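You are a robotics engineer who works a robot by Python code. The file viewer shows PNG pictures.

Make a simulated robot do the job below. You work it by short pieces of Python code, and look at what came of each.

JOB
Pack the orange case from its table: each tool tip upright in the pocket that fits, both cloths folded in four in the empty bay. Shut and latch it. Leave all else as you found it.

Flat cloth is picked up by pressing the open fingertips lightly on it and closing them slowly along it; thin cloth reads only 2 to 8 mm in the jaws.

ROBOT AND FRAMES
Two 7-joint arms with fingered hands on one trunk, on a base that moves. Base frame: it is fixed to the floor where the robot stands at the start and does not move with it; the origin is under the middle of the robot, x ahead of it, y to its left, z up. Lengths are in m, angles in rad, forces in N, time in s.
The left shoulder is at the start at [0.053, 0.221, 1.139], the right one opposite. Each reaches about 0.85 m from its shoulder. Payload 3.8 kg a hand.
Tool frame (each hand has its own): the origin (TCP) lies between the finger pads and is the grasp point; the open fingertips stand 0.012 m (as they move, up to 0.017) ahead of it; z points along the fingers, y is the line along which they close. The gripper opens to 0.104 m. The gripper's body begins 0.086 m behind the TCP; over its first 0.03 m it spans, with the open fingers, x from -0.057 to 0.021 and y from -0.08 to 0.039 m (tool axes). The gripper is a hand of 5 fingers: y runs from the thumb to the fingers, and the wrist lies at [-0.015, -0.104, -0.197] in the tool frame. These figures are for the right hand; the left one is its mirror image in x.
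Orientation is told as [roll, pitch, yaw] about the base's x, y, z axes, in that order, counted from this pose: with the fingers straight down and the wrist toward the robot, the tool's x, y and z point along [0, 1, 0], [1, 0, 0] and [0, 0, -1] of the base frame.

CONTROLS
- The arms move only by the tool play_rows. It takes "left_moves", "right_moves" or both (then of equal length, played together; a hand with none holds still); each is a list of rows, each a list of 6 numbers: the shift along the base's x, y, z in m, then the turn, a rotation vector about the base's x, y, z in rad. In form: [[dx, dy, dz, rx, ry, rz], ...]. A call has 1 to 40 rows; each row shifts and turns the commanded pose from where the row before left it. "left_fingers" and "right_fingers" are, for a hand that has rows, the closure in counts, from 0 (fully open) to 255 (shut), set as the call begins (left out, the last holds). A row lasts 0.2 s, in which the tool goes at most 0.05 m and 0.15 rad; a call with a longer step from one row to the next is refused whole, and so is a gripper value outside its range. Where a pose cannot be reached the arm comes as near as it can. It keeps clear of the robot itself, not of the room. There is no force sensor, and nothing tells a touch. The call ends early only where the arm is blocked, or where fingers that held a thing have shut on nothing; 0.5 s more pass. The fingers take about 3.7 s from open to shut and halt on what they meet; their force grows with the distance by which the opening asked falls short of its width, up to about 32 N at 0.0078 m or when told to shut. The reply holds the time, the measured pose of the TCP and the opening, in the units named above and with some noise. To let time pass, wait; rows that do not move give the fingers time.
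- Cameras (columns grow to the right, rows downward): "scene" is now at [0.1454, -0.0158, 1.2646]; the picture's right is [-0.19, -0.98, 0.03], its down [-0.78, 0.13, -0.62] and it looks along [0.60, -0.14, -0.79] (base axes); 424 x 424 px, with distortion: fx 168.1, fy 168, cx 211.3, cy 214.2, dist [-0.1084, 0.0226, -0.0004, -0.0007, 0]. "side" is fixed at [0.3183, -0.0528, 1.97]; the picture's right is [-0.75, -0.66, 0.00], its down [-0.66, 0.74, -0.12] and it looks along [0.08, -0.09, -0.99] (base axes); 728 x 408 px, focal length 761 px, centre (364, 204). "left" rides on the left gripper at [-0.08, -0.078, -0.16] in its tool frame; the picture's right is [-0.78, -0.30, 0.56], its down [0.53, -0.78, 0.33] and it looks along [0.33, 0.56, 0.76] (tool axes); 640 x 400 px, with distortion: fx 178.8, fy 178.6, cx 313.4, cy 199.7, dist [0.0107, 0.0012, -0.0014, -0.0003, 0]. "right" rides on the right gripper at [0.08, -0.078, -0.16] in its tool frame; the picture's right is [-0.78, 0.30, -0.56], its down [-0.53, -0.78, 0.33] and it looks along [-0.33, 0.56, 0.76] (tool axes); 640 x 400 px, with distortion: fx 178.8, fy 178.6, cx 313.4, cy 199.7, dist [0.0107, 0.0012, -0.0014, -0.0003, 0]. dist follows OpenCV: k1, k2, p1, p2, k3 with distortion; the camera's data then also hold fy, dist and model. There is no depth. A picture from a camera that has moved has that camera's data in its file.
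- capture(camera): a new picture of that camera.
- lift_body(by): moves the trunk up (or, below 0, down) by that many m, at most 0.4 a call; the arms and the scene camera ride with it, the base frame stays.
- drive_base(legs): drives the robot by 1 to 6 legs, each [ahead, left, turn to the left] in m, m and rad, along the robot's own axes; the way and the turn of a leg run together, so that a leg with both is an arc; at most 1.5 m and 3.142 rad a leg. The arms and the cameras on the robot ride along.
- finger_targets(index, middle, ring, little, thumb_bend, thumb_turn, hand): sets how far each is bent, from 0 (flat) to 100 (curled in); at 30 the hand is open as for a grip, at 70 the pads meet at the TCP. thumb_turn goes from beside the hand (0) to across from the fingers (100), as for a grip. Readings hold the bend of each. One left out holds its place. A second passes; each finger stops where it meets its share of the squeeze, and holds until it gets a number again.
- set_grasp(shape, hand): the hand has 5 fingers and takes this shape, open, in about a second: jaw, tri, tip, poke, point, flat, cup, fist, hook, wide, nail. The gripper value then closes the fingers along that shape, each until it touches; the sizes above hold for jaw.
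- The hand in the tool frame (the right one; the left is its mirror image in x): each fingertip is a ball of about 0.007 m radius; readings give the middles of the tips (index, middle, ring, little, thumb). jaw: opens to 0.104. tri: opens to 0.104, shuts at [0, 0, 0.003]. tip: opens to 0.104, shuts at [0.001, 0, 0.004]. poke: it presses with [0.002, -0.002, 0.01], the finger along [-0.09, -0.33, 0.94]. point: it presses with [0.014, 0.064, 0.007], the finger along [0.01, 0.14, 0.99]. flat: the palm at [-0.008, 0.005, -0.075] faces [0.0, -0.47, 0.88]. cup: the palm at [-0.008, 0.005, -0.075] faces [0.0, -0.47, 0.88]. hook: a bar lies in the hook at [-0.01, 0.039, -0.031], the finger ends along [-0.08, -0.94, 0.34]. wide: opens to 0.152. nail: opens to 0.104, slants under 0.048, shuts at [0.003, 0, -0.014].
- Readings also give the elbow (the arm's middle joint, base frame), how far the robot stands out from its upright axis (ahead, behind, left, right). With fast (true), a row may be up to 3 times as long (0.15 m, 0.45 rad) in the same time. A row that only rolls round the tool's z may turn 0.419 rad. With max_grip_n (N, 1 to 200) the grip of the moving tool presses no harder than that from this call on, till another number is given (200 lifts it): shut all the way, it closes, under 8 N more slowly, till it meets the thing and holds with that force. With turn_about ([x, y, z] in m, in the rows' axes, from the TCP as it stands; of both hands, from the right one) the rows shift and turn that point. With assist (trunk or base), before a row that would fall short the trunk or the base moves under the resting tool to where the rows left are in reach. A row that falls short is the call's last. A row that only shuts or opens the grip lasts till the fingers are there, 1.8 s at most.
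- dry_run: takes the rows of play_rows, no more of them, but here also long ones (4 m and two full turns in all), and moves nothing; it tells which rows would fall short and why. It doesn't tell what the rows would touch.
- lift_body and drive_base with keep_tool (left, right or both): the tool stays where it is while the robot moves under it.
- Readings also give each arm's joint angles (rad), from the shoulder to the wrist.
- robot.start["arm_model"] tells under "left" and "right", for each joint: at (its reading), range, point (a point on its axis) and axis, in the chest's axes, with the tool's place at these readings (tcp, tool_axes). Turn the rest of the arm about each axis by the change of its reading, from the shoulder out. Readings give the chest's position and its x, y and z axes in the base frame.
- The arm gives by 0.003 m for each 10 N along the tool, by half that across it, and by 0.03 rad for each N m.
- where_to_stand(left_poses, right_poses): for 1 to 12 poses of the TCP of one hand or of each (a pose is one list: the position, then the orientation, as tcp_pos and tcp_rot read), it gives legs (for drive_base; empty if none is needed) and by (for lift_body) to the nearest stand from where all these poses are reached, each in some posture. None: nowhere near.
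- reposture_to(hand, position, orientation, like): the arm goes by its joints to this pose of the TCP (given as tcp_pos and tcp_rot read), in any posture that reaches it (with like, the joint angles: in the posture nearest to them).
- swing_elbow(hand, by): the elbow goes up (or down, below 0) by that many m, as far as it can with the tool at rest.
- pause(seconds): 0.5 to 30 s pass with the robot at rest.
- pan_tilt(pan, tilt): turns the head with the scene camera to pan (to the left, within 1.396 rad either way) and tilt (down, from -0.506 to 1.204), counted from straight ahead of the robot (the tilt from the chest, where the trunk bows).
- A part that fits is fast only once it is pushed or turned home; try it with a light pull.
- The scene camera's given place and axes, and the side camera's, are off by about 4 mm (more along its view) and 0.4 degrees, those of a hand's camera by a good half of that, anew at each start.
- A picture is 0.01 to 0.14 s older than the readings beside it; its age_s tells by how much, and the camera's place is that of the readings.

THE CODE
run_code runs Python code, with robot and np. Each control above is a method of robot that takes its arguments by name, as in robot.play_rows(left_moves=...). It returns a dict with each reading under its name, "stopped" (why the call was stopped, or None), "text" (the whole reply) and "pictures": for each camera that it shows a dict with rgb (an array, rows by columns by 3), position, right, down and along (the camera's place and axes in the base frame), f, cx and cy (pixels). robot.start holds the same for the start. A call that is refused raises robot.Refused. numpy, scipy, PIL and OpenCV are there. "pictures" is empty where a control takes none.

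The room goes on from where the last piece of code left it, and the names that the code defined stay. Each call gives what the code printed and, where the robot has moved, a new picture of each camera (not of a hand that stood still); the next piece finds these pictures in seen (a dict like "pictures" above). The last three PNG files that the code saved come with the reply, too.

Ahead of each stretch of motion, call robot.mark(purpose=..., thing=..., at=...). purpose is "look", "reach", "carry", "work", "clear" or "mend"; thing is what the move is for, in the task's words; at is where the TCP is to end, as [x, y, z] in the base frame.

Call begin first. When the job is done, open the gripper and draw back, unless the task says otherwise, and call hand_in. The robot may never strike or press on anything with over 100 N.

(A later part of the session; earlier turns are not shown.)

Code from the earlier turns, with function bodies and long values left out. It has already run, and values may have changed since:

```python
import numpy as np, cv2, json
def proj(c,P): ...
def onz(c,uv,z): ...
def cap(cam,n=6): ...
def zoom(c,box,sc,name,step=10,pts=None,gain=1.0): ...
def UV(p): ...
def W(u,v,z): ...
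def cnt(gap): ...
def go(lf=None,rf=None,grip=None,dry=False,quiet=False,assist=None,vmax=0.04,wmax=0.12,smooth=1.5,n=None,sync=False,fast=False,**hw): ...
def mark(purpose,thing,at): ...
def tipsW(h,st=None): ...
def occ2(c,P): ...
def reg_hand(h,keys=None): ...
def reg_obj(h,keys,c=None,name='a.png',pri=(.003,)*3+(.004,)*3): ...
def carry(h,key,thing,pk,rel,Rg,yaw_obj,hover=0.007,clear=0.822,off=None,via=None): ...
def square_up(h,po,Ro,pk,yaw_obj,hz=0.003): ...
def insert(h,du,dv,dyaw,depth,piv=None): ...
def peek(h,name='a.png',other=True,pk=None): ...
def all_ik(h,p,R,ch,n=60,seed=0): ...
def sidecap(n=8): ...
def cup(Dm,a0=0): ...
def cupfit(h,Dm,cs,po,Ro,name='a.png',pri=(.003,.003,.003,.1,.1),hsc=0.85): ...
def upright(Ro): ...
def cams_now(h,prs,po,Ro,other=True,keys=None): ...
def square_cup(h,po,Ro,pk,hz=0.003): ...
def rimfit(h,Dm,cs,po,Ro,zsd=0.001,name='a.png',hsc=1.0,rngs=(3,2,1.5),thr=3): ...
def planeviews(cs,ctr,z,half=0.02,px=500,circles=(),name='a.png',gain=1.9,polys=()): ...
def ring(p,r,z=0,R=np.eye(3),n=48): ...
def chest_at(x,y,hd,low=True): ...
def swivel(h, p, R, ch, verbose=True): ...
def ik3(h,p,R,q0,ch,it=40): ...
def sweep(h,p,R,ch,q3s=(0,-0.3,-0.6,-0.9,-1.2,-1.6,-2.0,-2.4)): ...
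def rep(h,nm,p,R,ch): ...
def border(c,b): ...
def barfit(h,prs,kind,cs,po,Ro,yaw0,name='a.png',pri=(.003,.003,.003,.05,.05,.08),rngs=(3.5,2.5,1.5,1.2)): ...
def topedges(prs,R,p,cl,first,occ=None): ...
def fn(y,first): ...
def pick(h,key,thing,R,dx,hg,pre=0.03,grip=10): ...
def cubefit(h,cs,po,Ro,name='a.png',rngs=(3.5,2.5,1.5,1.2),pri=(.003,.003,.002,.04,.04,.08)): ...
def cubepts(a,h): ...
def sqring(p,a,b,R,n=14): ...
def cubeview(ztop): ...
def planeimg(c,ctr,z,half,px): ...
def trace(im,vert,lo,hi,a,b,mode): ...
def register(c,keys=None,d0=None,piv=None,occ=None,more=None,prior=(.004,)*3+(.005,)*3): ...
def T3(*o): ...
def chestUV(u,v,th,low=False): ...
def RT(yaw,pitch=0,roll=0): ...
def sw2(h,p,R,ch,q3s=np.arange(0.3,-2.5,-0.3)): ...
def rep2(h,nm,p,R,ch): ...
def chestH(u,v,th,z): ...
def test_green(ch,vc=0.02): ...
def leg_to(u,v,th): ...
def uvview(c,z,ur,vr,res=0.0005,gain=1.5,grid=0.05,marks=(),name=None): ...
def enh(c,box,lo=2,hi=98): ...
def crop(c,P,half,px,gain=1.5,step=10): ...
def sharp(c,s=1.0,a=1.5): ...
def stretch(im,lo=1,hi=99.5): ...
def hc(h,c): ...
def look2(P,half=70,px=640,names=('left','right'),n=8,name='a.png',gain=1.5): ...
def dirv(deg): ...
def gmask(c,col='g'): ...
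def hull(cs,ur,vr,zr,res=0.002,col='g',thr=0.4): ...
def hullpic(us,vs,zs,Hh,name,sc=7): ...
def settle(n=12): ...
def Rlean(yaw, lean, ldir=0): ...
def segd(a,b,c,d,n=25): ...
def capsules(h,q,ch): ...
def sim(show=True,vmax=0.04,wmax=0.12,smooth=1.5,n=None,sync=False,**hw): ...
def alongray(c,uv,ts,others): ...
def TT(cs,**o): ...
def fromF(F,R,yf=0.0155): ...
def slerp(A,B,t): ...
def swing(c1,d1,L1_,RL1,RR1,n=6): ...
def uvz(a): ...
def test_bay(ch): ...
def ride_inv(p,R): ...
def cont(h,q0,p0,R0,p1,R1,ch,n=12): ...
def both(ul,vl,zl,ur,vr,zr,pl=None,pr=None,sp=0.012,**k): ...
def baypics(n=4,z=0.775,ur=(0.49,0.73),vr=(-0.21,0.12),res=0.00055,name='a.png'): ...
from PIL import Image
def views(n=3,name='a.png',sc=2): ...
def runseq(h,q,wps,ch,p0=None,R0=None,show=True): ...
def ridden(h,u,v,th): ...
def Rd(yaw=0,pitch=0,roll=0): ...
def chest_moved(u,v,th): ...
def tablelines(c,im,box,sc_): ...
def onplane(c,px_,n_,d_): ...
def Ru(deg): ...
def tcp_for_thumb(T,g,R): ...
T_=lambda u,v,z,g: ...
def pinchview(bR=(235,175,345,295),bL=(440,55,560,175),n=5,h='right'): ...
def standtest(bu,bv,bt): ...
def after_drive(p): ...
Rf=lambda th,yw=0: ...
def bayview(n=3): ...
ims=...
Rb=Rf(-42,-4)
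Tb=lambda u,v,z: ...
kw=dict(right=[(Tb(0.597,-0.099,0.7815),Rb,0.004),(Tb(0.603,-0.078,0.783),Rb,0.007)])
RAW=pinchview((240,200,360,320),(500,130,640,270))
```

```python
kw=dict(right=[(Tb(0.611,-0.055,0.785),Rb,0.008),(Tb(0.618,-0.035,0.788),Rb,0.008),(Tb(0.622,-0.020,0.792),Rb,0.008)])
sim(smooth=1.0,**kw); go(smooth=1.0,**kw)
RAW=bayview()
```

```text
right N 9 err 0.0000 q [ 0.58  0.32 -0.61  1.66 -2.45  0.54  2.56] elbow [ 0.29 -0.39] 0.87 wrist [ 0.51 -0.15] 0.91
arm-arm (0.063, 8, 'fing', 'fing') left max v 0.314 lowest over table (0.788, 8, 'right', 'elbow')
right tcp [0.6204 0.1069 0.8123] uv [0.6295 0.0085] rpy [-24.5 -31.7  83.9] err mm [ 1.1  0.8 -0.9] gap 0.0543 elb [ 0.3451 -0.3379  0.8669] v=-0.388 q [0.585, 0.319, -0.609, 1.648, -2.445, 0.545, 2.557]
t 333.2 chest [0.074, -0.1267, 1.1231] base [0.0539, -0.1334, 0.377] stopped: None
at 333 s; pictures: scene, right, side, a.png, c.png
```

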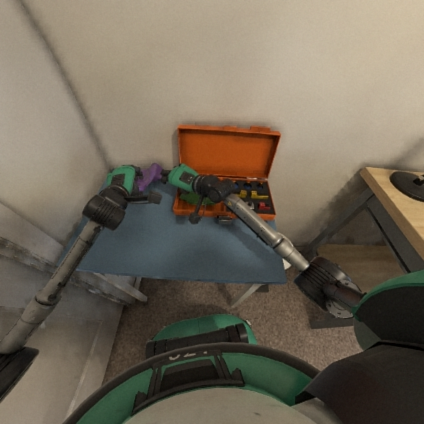

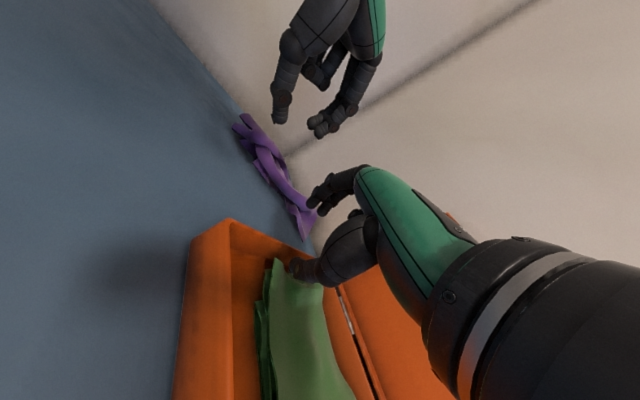

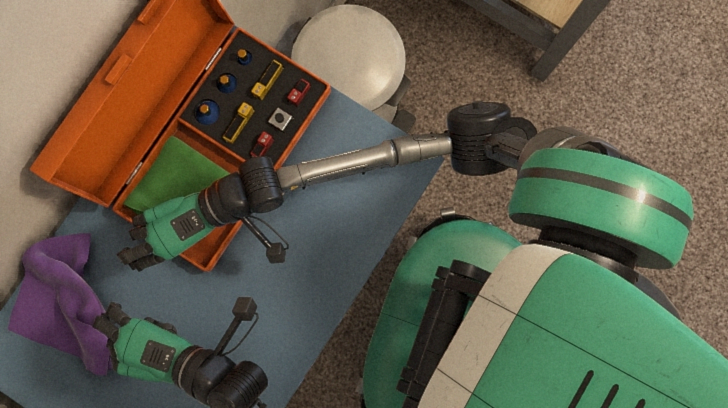

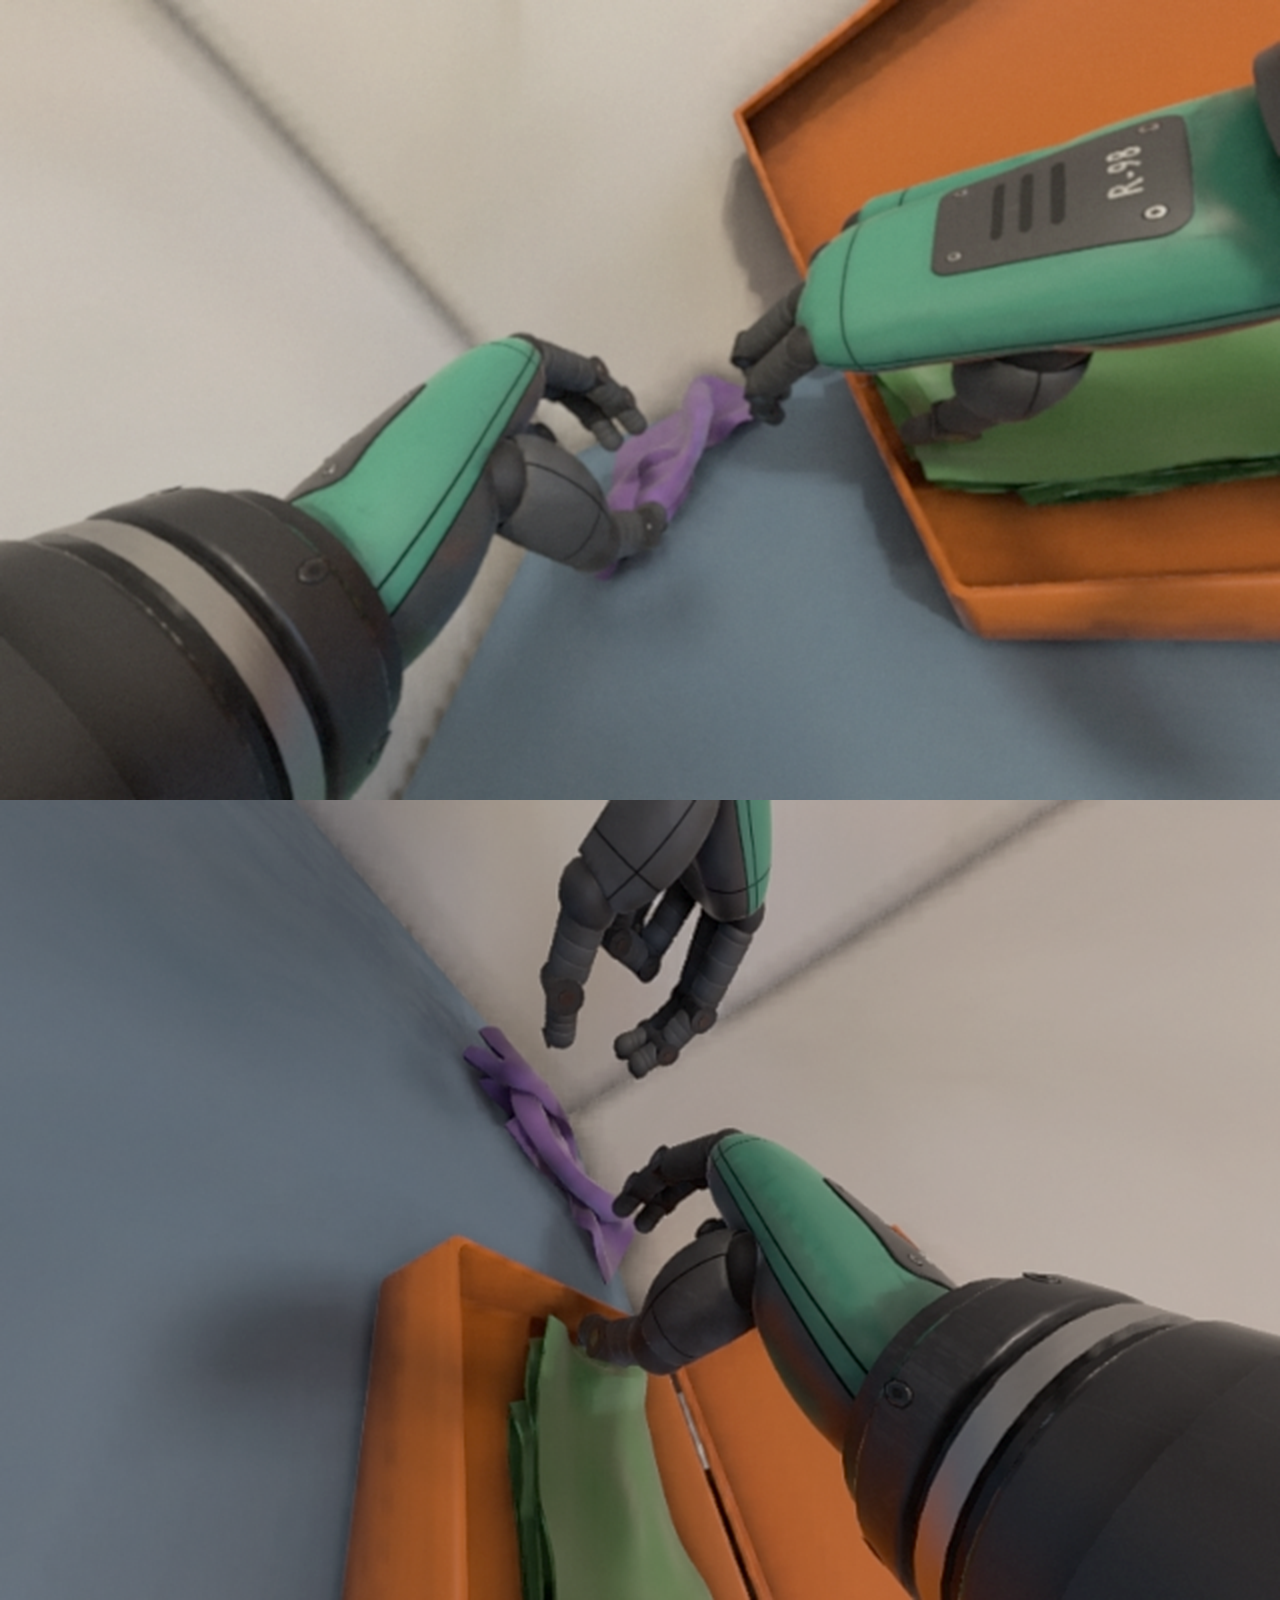

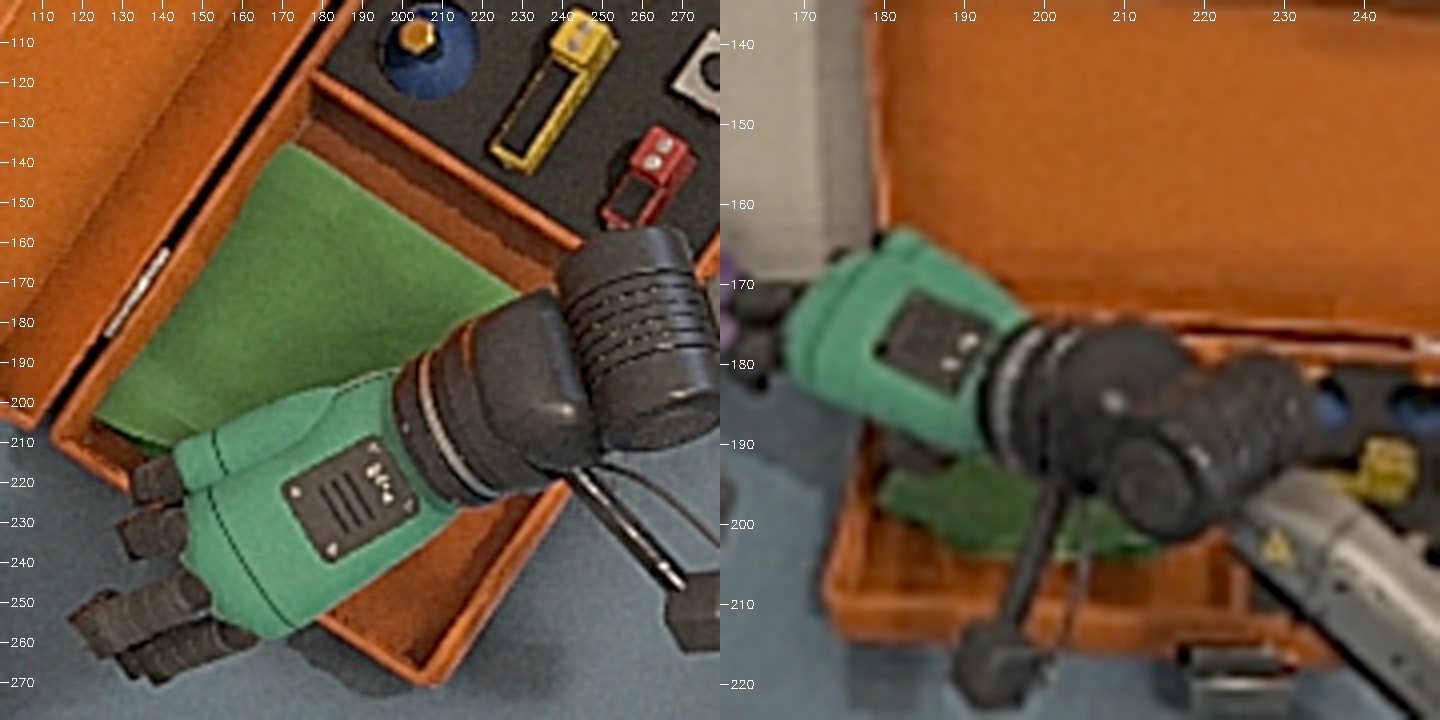

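```python
RAW={k:cap(k,8) for k in('left','right','scene')}; RAW['side']=sidecap(10)
ims=[zoom(sharp(RAW['side']),(0,220,170,390),5,'b.png',gain=1.7), zoom(sharp(RAW['right']),(215,100,335,250),850/150,'b.png',gain=1.7)]
Image.fromarray(np.hstack([ims[0],ims[1][:850]])).save('b.png')
ims=[zoom(sharp(RAW['left']),(285,175,395,300),6.4,'b.png',gain=1.7), zoom(sharp(RAW['scene']),(110,150,175,215),800/65,'b.png',gain=1.7)]
Image.fromarray(np.hstack([ims[0][:800],ims[1][:800]])).save('c.png')
```

```text
at 333 s; pictures: b.png, c.png
```

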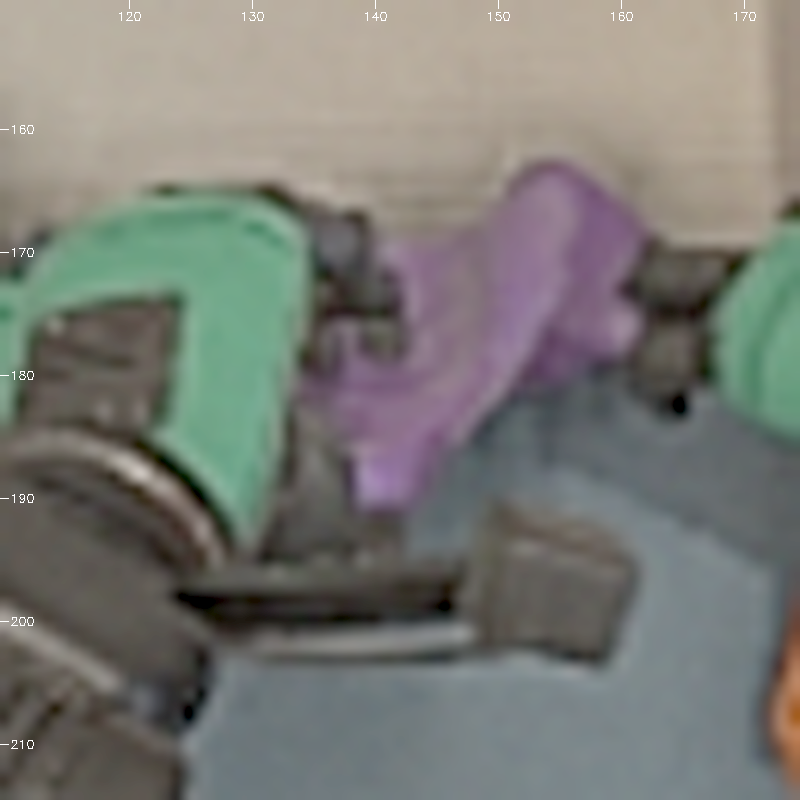

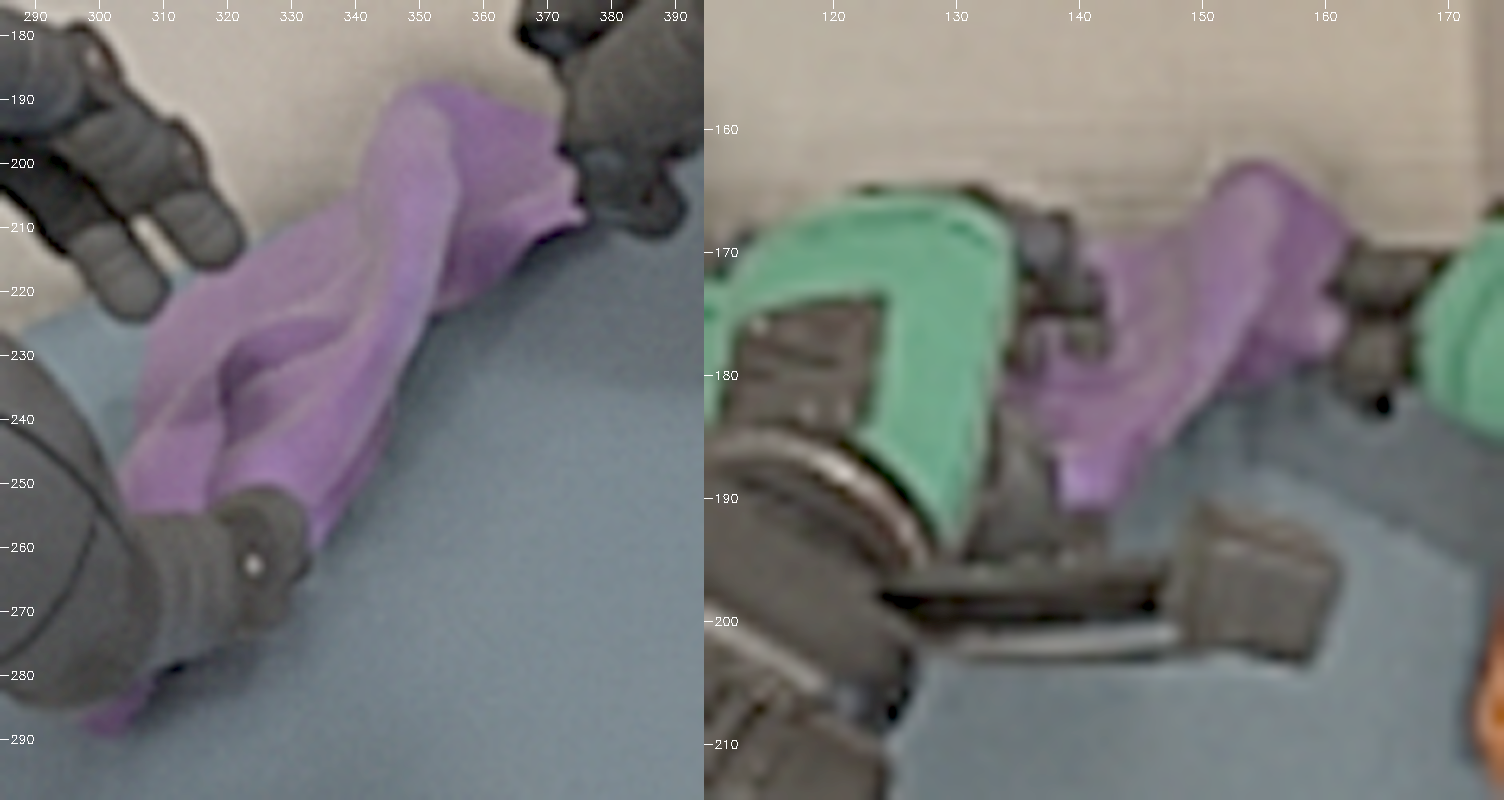

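```python
ims=[zoom(sharp(RAW['side']),(0,220,170,390),5,'a.png',gain=1.7), zoom(sharp(RAW['right']),(215,100,335,250),850/150,'a.png',gain=1.7)]
Image.fromarray(np.hstack([ims[0],ims[1][:850]])).save('a.png')
```

```text
at 333 s; pictures: a.png
```

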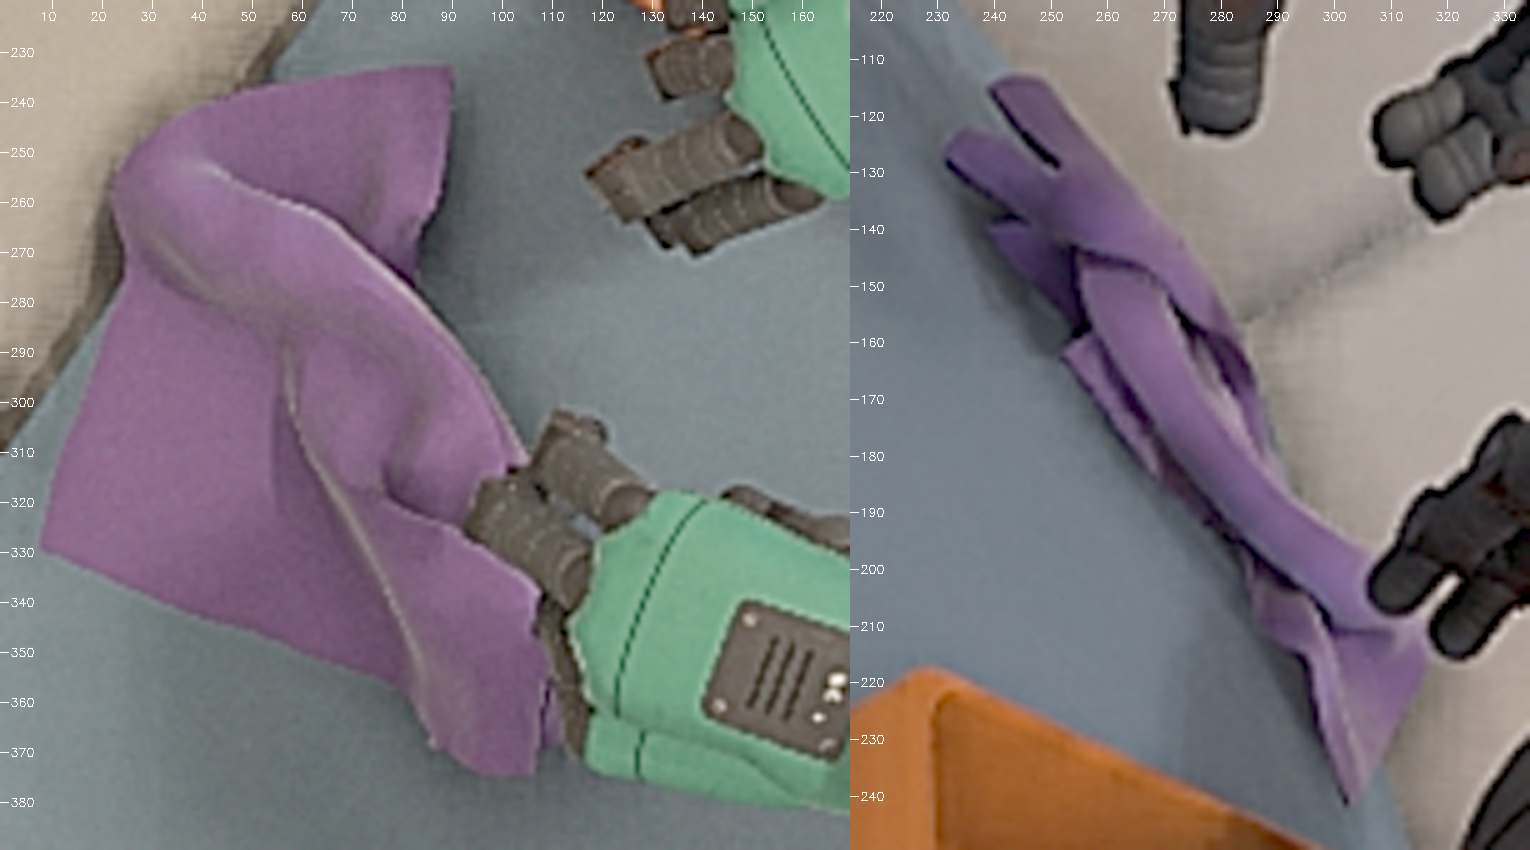

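```python
for nm,o in [('top lobe',dict(right=(244,113),side=(98,374))),('lobe2',dict(right=(234,124),side=(110,368))),('R',dict(right=(302,242),side=(90,233)))]:
    p=TT(RAW,**o); print(nm,UV(p).round(3),p[2].round(3))
print('NR?',UV(onz(RAW['right'],(253.5,162),0.765)).round(3),'lobe3',UV(onz(RAW['right'],(241,140),0.77)).round(3))
for yw,pt,rl in [(10,30,0),(20,30,0),(20,30,8)]:
    kw=dict(right=[(W(0.625,0.0,0.85),None,0.02),(W(0.53,-0.12,0.91),RT(35,35,0),0.04)],
        left=[(W(0.555,0.15,0.86),None,0.02),(W(0.545,0.205,0.835),RT(yw,pt,rl),0.02)])
    sim(**kw)
```

```text
[0.5849 0.2217] 0.788 [0.4, 0.4]
top lobe [0.585 0.222] 0.788
[0.5816 0.2089] 0.768 [0.9, 0.9]
lobe2 [0.582 0.209] 0.768
[0.7316 0.0527] 0.761 [1.6, 2.0]
R [0.732 0.053] 0.761
NR? [[0.619 0.157]] lobe3 [[0.589 0.174]]
right N 9 err 0.0065 q [ 0.04  0.09 -0.15  2.42 -2.84  1.02  2.98] elbow [ 0.13 -0.37] 0.82 wrist [ 0.38 -0.25] 1.01
left N 9 err 0.0000 q [ 0.31  0.82 -0.41  2.08  0.04 -0.82  0.85] elbow [0.05 0.3 ] 0.91 wrist [0.36 0.19] 0.95
arm-arm (0.068, 0, 'fing', 'fing') left max v 0.378 lowest over table (0.776, 3, 'right', 'elbow')
right N 9 err 0.0065 q [ 0.04  0.09 -0.15  2.42 -2.84  1.02  2.98] elbow [ 0.13 -0.37] 0.82 wrist [ 0.38 -0.25] 1.01
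left N 9 err 0.0000 q [ 0.32  0.68 -0.42  2.08 -0.16 -1.01  0.92] elbow [0.06 0.27] 0.89 wrist [0.36 0.15] 0.95
arm-arm (0.068, 0, 'fing', 'fing') left max v 0.349 lowest over table (0.776, 3, 'right', 'elbow')
right N 9 err 0.0065 q [ 0.04  0.09 -0.15  2.42 -2.84  1.02  2.98] elbow [ 0.13 -0.37] 0.82 wrist [ 0.38 -0.25] 1.01
left N 9 err 0.0000 q [ 0.37  0.62 -0.49  2.07 -0.29 -1.15  0.88] elbow [0.08 0.26] 0.88 wrist [0.37 0.13] 0.95
arm-arm (0.068, 0, 'fing', 'fing') left max v 0.342 lowest over table (0.776, 3, 'right', 'elbow')
at 333 s; pictures: none, as the robot has not moved
```

```python
for tgt,Rt in [(W(0.60,-0.10,0.93),Rb),(W(0.58,-0.14,0.93),Rf(-30,-10)),(W(0.58,-0.16,0.93),RT(45,45,0))]:
    kw=dict(right=[(W(0.628,-0.005,0.86),None,0.02),(tgt,Rt,0.04)],
        left=[(W(0.555,0.15,0.86),None,0.02),(W(0.545,0.205,0.835),RT(20,30,5),0.02)])
    out=sim(**kw); print([np.r_[UV(c['right']['elbow'][0]),c['right']['elbow'][0][2]].round(2).tolist() for c in out[::2]])
```

```text
right N 7 err 0.0000 q [ 0.5   0.63 -0.36  2.09 -2.25  0.79  2.67] elbow [ 0.28 -0.48] 0.89 wrist [ 0.48 -0.26] 1.03
left N 7 err 0.0000 q [ 0.35  0.65 -0.47  2.08 -0.24 -1.1   0.9 ] elbow [0.07 0.26] 0.88 wrist [0.37 0.14] 0.95
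arm-arm (0.072, 0, 'fing', 'fing') left max v 0.343 lowest over table (0.788, 0, 'right', 'elbow')
[[0.29, -0.39, 0.87], [0.29, -0.4, 0.87], [0.28, -0.45, 0.88], [0.28, -0.48, 0.89]]
right N 8 err 0.0000 q [ 0.19  0.69 -0.18  2.22 -2.24  0.52  2.73] elbow [ 0.21 -0.51] 0.89 wrist [ 0.45 -0.31] 0.99
left N 8 err 0.0000 q [ 0.35  0.65 -0.47  2.08 -0.24 -1.1   0.9 ] elbow [0.07 0.26] 0.88 wrist [0.37 0.14] 0.95
arm-arm (0.07, 0, 'fing', 'fing') left max v 0.343 lowest over table (0.788, 0, 'right', 'elbow')
[[0.29, -0.39, 0.87], [0.29, -0.4, 0.87], [0.26, -0.45, 0.87], [0.22, -0.5, 0.88]]
right N 9 err 0.0000 q [ 0.11  0.57 -0.05  2.25 -2.28  0.63  2.94] elbow [ 0.19 -0.49] 0.87 wrist [ 0.44 -0.32] 1.0
left N 9 err 0.0000 q [ 0.35  0.65 -0.47  2.08 -0.24 -1.1   0.9 ] elbow [0.07 0.26] 0.88 wrist [0.37 0.14] 0.95
arm-arm (0.069, 0, 'fing', 'fing') left max v 0.343 lowest over table (0.788, 0, 'right', 'elbow')
[[0.29, -0.39, 0.87], [0.29, -0.4, 0.87], [0.26, -0.43, 0.86], [0.22, -0.47, 0.86], [0.19, -0.49, 0.87]]
at 333 s; pictures: none, as the robot has not moved
```

```python
mark('reach','purple cloth',W(0.60,0.21,0.785))
kw=dict(right=[(W(0.628,-0.005,0.86),None,0.02),(W(0.575,-0.16,0.94),Rf(-35,-5),0.04)],
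        left=[(W(0.555,0.15,0.86),None,0.02),(W(0.535,0.205,0.83),RT(20,30,5),0.02)])
sim(**kw); go(lf=cnt(0.055),**kw)
RAW=views(4,'a.png')
ims=[zoom(sharp(RAW['side']),(100,100,280,280),4,'c.png',gain=1.3), zoom(sharp(RAW['scene']),(160,135,250,225),8,'c.png',gain=1.3)]
Image.fromarray(np.hstack(ims)).save('c.png')
```

```text
right N 9 err 0.0000 q [ 0.22  0.84 -0.14  2.22 -1.99  0.57  2.61] elbow [ 0.23 -0.55] 0.92 wrist [ 0.46 -0.33] 1.02
left N 9 err 0.0000 q [ 0.31  0.66 -0.46  2.1  -0.25 -1.1   0.92] elbow [0.06 0.27] 0.88 wrist [0.36 0.14] 0.95
arm-arm (0.069, 0, 'fing', 'fing') left max v 0.343 lowest over table (0.788, 0, 'right', 'elbow')
right tcp [ 0.5938 -0.067   0.9393] uv [ 0.576  -0.1591] rpy [-23.2 -38.9  82. ] err mm [ 0.8  1.1 -0.7] gap 0.0543 elb [ 0.309  -0.5019  0.919 ] v=-0.544 q [0.227, 0.84, -0.145, 2.22, -1.995, 0.574, 2.608]
left tcp [0.4966 0.2866 0.8293] uv [0.5353 0.2054] rpy [  5.1 -29.9  28.7] err mm [ 0.3  0.4 -0.7] gap 0.053 elb [0.0179 0.2699 0.8819] v=0.264 q [0.304, 0.654, -0.447, 2.103, -0.251, -1.091, 0.901]
t 335.5 chest [0.0742, -0.1266, 1.1227] base [0.0539, -0.1333, 0.377] stopped: None
at 336 s; pictures: scene, right, left, side, a.png, c.png
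```

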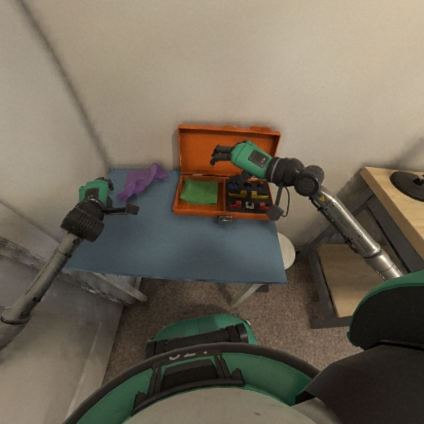

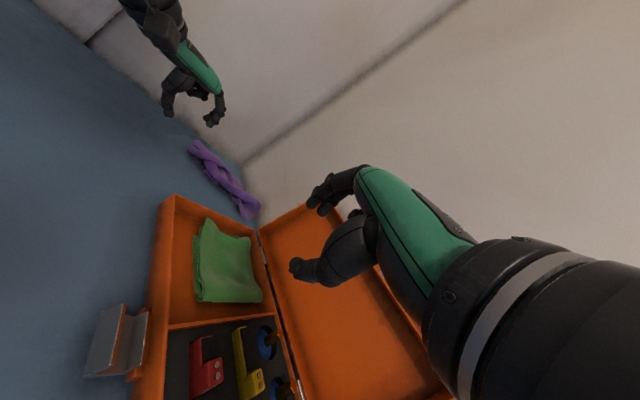

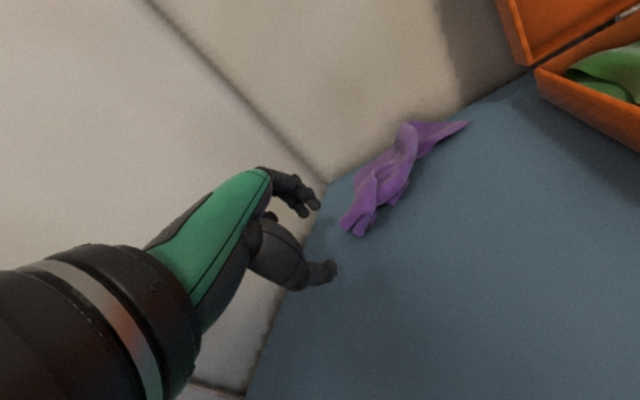

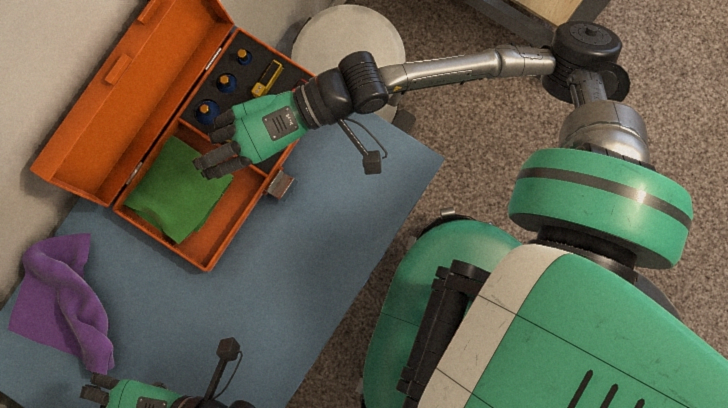

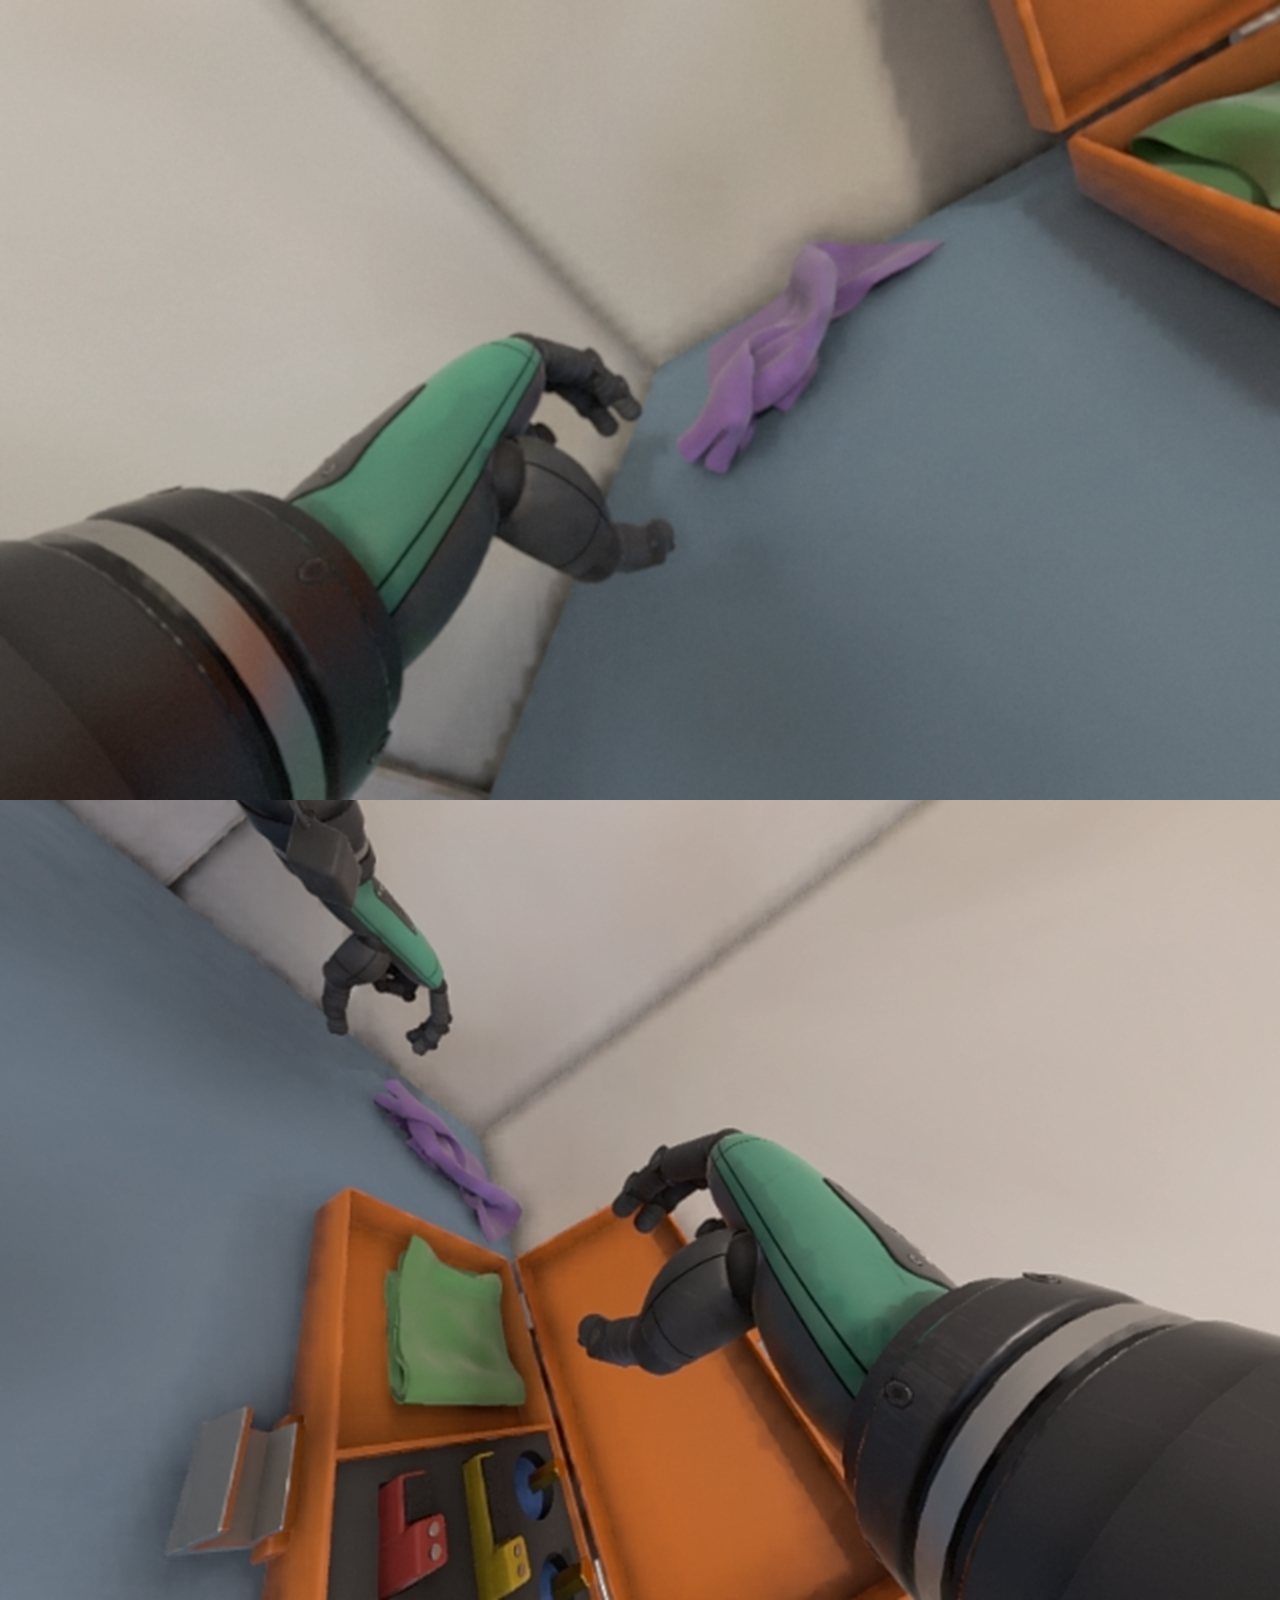

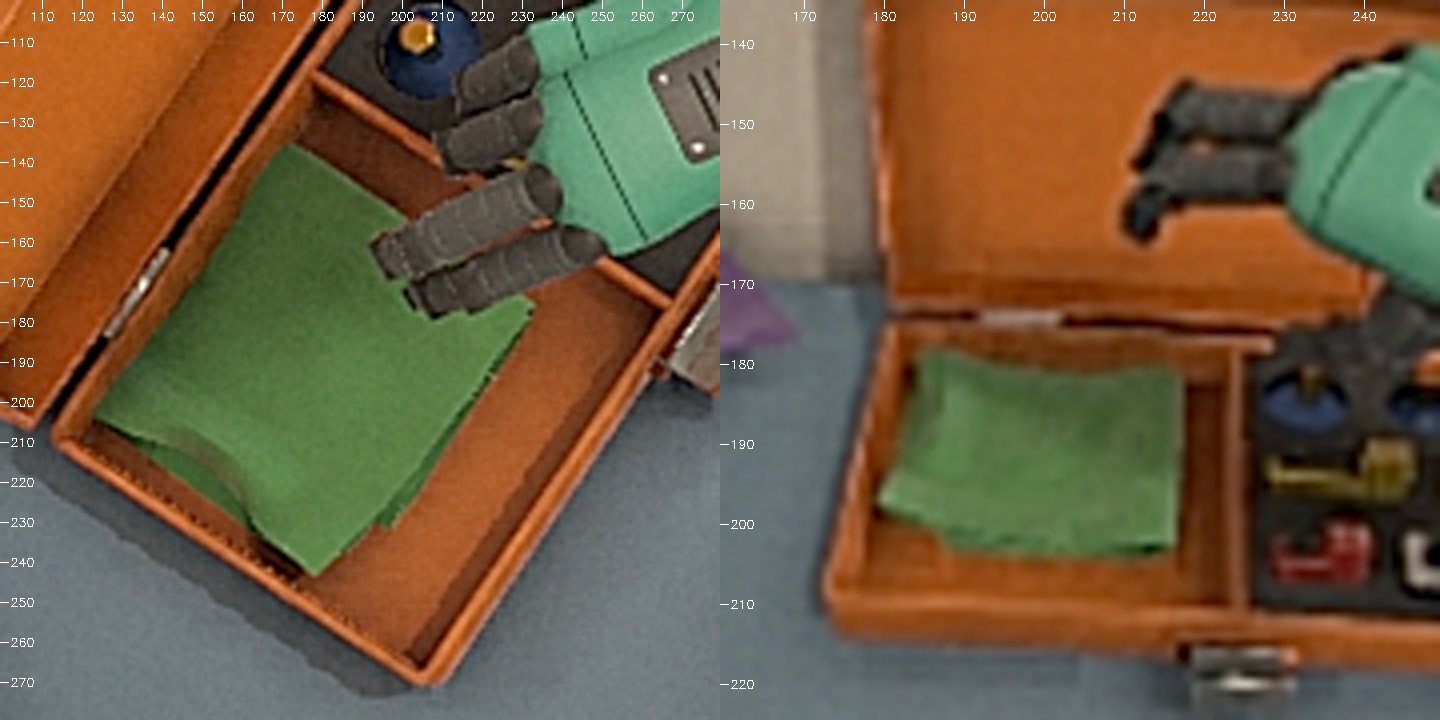

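```python
RAW={k:cap(k,8) for k in('left','right','scene')}; RAW['side']=sidecap(8)
ims=[zoom(sharp(RAW['left']),(320,110,440,250),6.5,'a.png',gain=1.7), zoom(sharp(RAW['side']),(50,290,140,390),9.1,'a.png',gain=1.7)]
Image.fromarray(np.hstack([ims[0][:905],ims[1][:905]])).save('a.png')
for nm,o in [('top lobe',dict(left=(341,226),side=(98,374))),('lobe2',dict(left=(358,235),side=(110,371))),('cornerUnder',dict(left=(394,205),right=(203,171)))]:
    p=TT(RAW,**o); print(nm,UV(p).round(3),p[2].round(3))
```

```text
[0.5884 0.2233] 0.779 [0.4, 0.6]
top lobe [0.588 0.223] 0.779
[0.5827 0.2128] 0.757 [2.3, 2.8]
lobe2 [0.583 0.213] 0.757
[0.6217 0.1563] 0.76 [2.6, 1.8]
cornerUnder [0.622 0.156] 0.76
at 336 s; pictures: a.png
```

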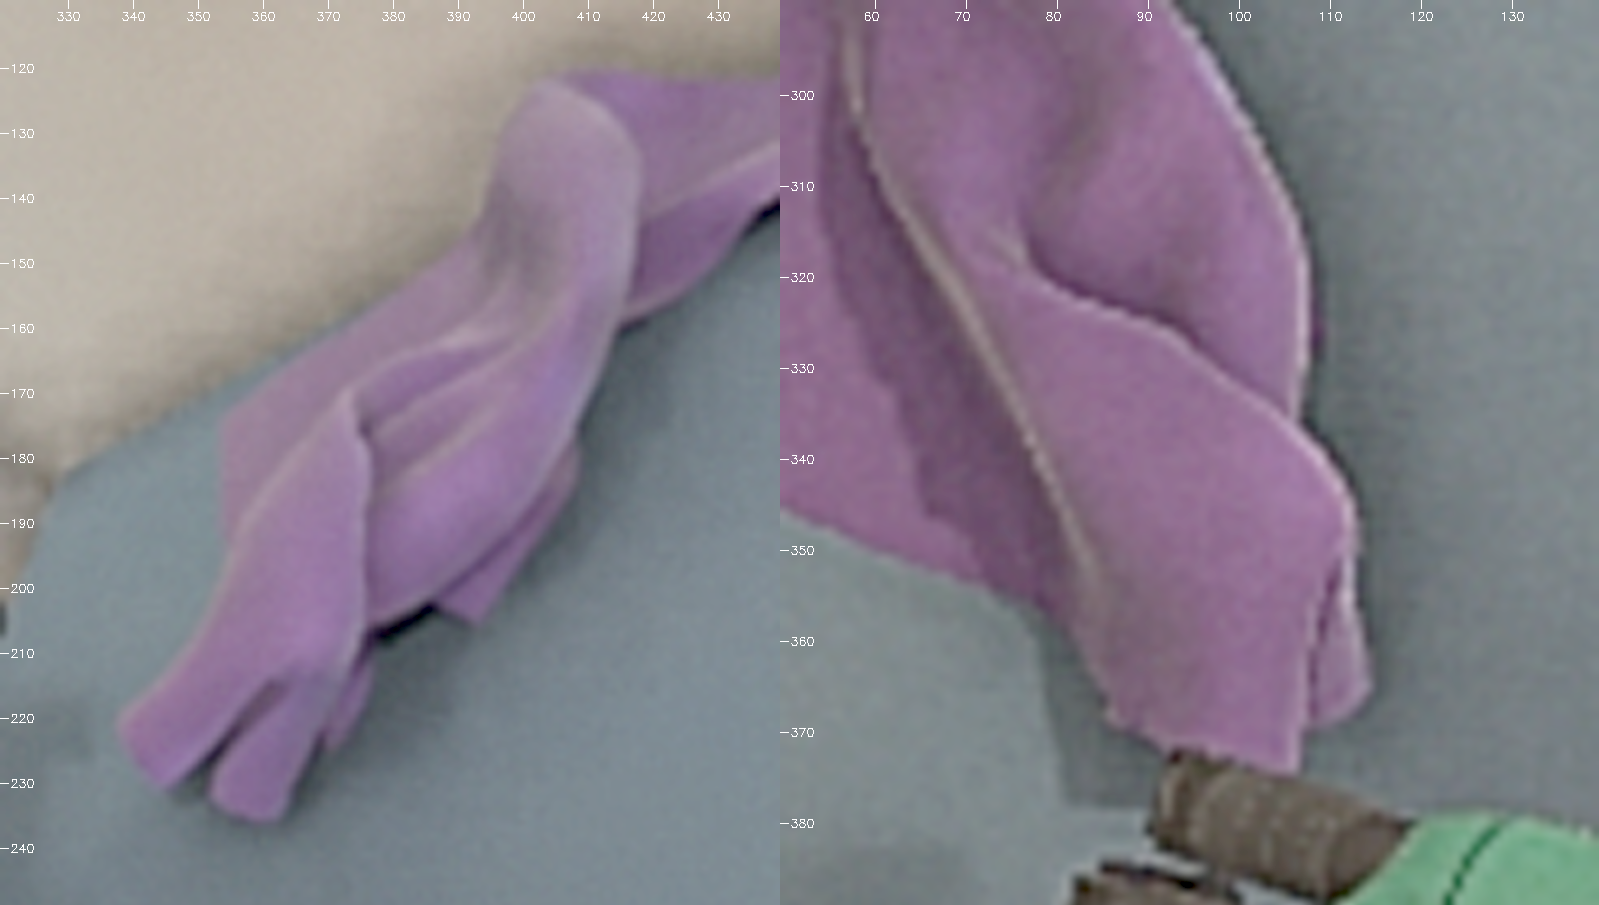

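```python
RPp=RT(12,40,0)
Tp=lambda u,v,z,g=0.053: tcp_for_thumb(W(u,v,z),g,RPp)
kw=dict(left=[(Tp(0.545,0.222,0.787),RPp,0.02),(Tp(0.572,0.228,0.7715),RPp,0.012)])
sim(**kw); go(**kw)
RAW={k:cap(k,6) for k in('left','right')}; RAW['side']=sidecap(6)
tp=tipsW('left')
ims=[zoom(sharp(RAW['left']),(280,180,400,300),7,'a.png',gain=1.7,pts=proj(RAW['left'],tp[[0,1,4]])), zoom(sharp(RAW['right']),(160,110,240,190),10.5,'a.png',gain=1.7,pts=proj(RAW['right'],tp[[0,1,4]]))]
Image.fromarray(np.hstack([ims[0][:840],ims[1][:840]])).save('a.png')
```

```text
left N 7 err 0.0000 q [ 0.33  0.65 -0.42  1.78 -0.33 -0.53  1.02] elbow [0.07 0.26] 0.88 wrist [0.39 0.2 ] 0.88
arm-arm (0.222, 0, 'cam', 'fing') left max v 0.352 lowest over table (0.816, 6, 'left', 'palm')
left tcp [0.5525 0.3233 0.7956] uv [0.5963 0.2329] rpy [  0.2 -39.7  21. ] err mm [ 0.3 -0.2 -0.4] gap 0.053 elb [0.025 0.272 0.884] v=0.265 q [0.333, 0.649, -0.424, 1.78, -0.325, -0.538, 1.016]
t 337.4 chest [0.0738, -0.1268, 1.1233] base [0.0539, -0.1334, 0.377] stopped: None
at 337 s; pictures: scene, left, side, a.png
```

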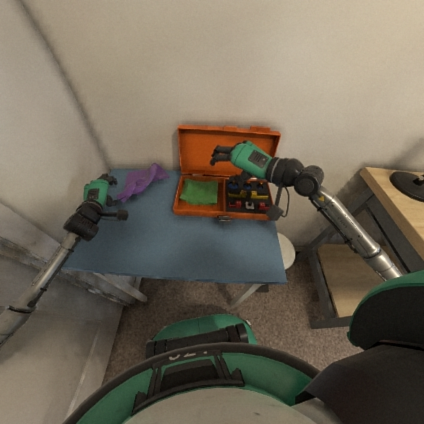

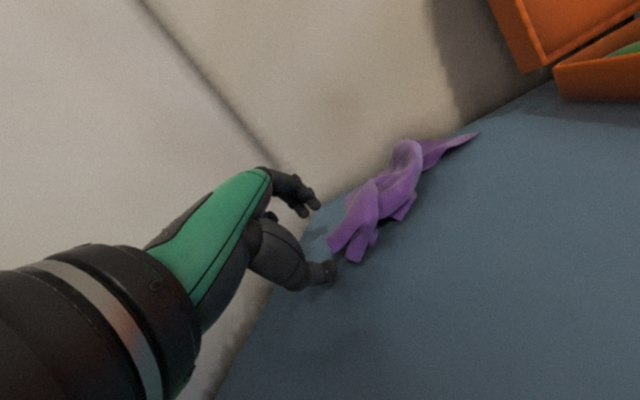

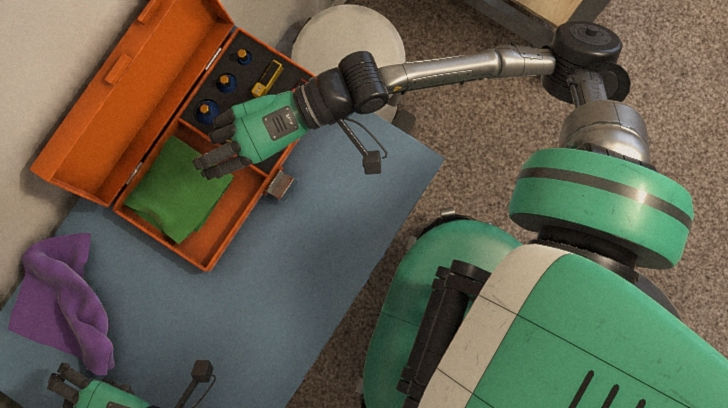

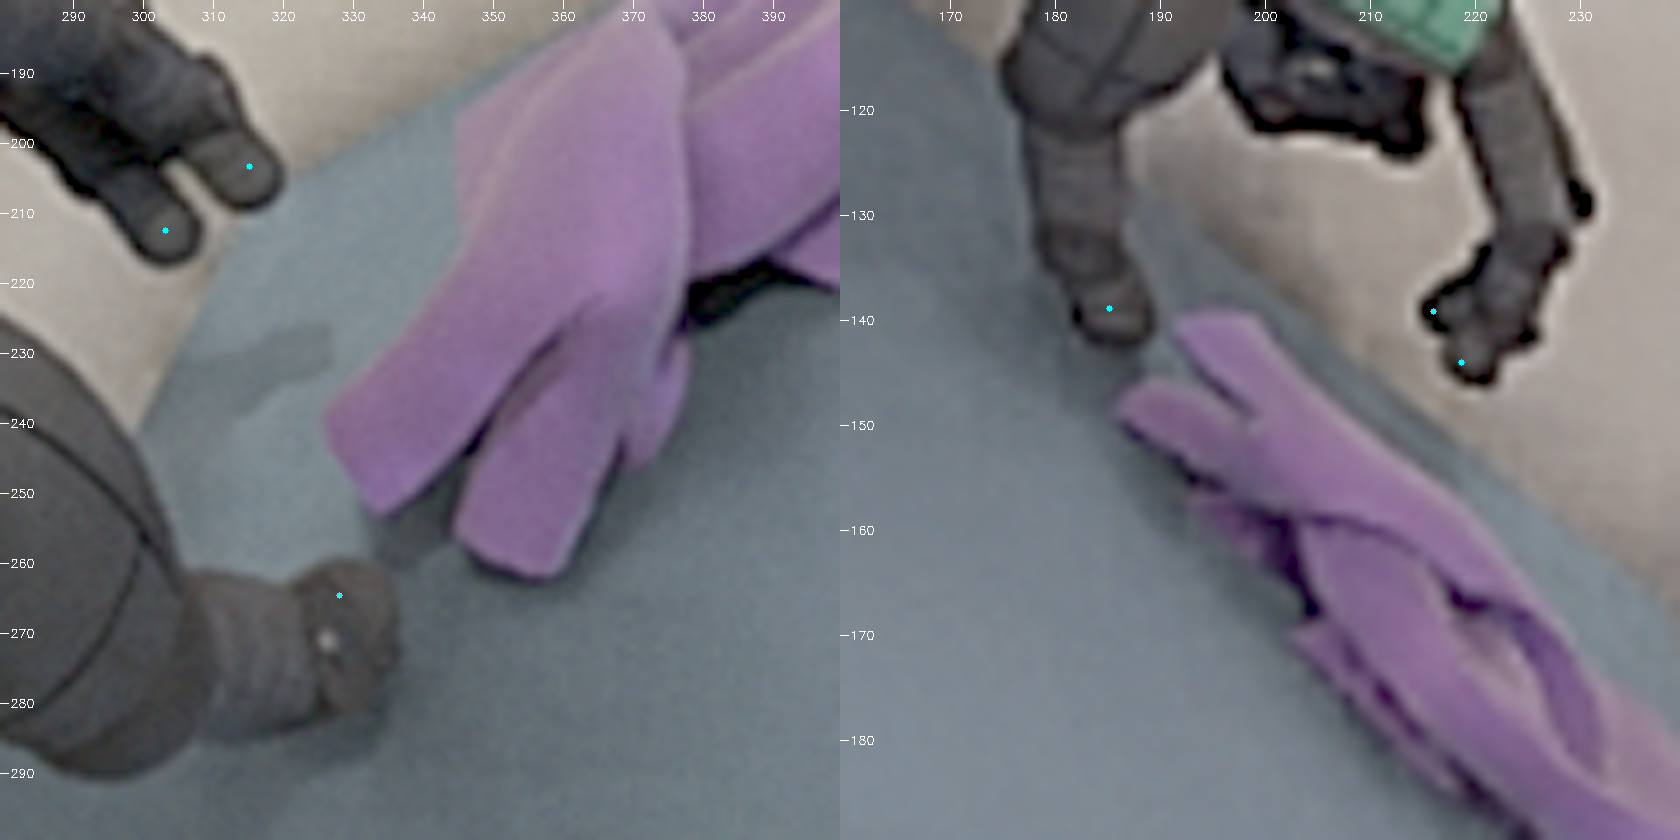

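```python
for nm,l_,r_,s_ in [('t1 right',(333.5,253),(191,140.5),(106,374)),('t1 left',(326,238),(198.5,139.3),(90,371)),('t2',(357,262),(186,149),(114,366))]:
    p=T3((RAW['left'],l_),(RAW['right'],r_)); print(nm,UV(p).round(3),p[2].round(3))
    p=T3((RAW['side'],s_),(RAW['right'],r_)); print(nm,UV(p).round(3),p[2].round(3))
print([np.r_[UV(p_),p_[2]].round(3).tolist() for p_ in tp[[0,1,4]]])
print(proj(RAW['side'],tp[[0,1,4]]).round(1))
zoom(sharp(RAW['side']),(35,330,135,408),10,'a.png',gain=1.7,pts=proj(RAW['side'],tp[[0,1,4]]));
```

```text
[0.5768 0.2175] 0.78 [1.6, 0.8]
t1 right [0.577 0.217] 0.78
[0.577  0.2164] 0.782 [0.1, 0.1]
t1 right [0.577 0.216] 0.782
[0.5853 0.2192] 0.793 [1.5, 0.8]
t1 left [0.585 0.219] 0.793
[0.5927 0.2243] 0.793 [2.3, 1.9]
t1 left [0.593 0.224] 0.793
[0.5791 0.2047] 0.761 [2.2, 1.1]
t2 [0.579 0.205] 0.761
[0.579  0.2046] 0.763 [0.6, 0.5]
t2 [0.579 0.205] 0.763
[[0.627, 0.23, 0.815], [0.622, 0.248, 0.814], [0.571, 0.228, 0.772]]
[[ 65.9 365.3]
 [ 62.1 377.5]
 [106.9 381.5]]
at 337 s; pictures: a.png
```

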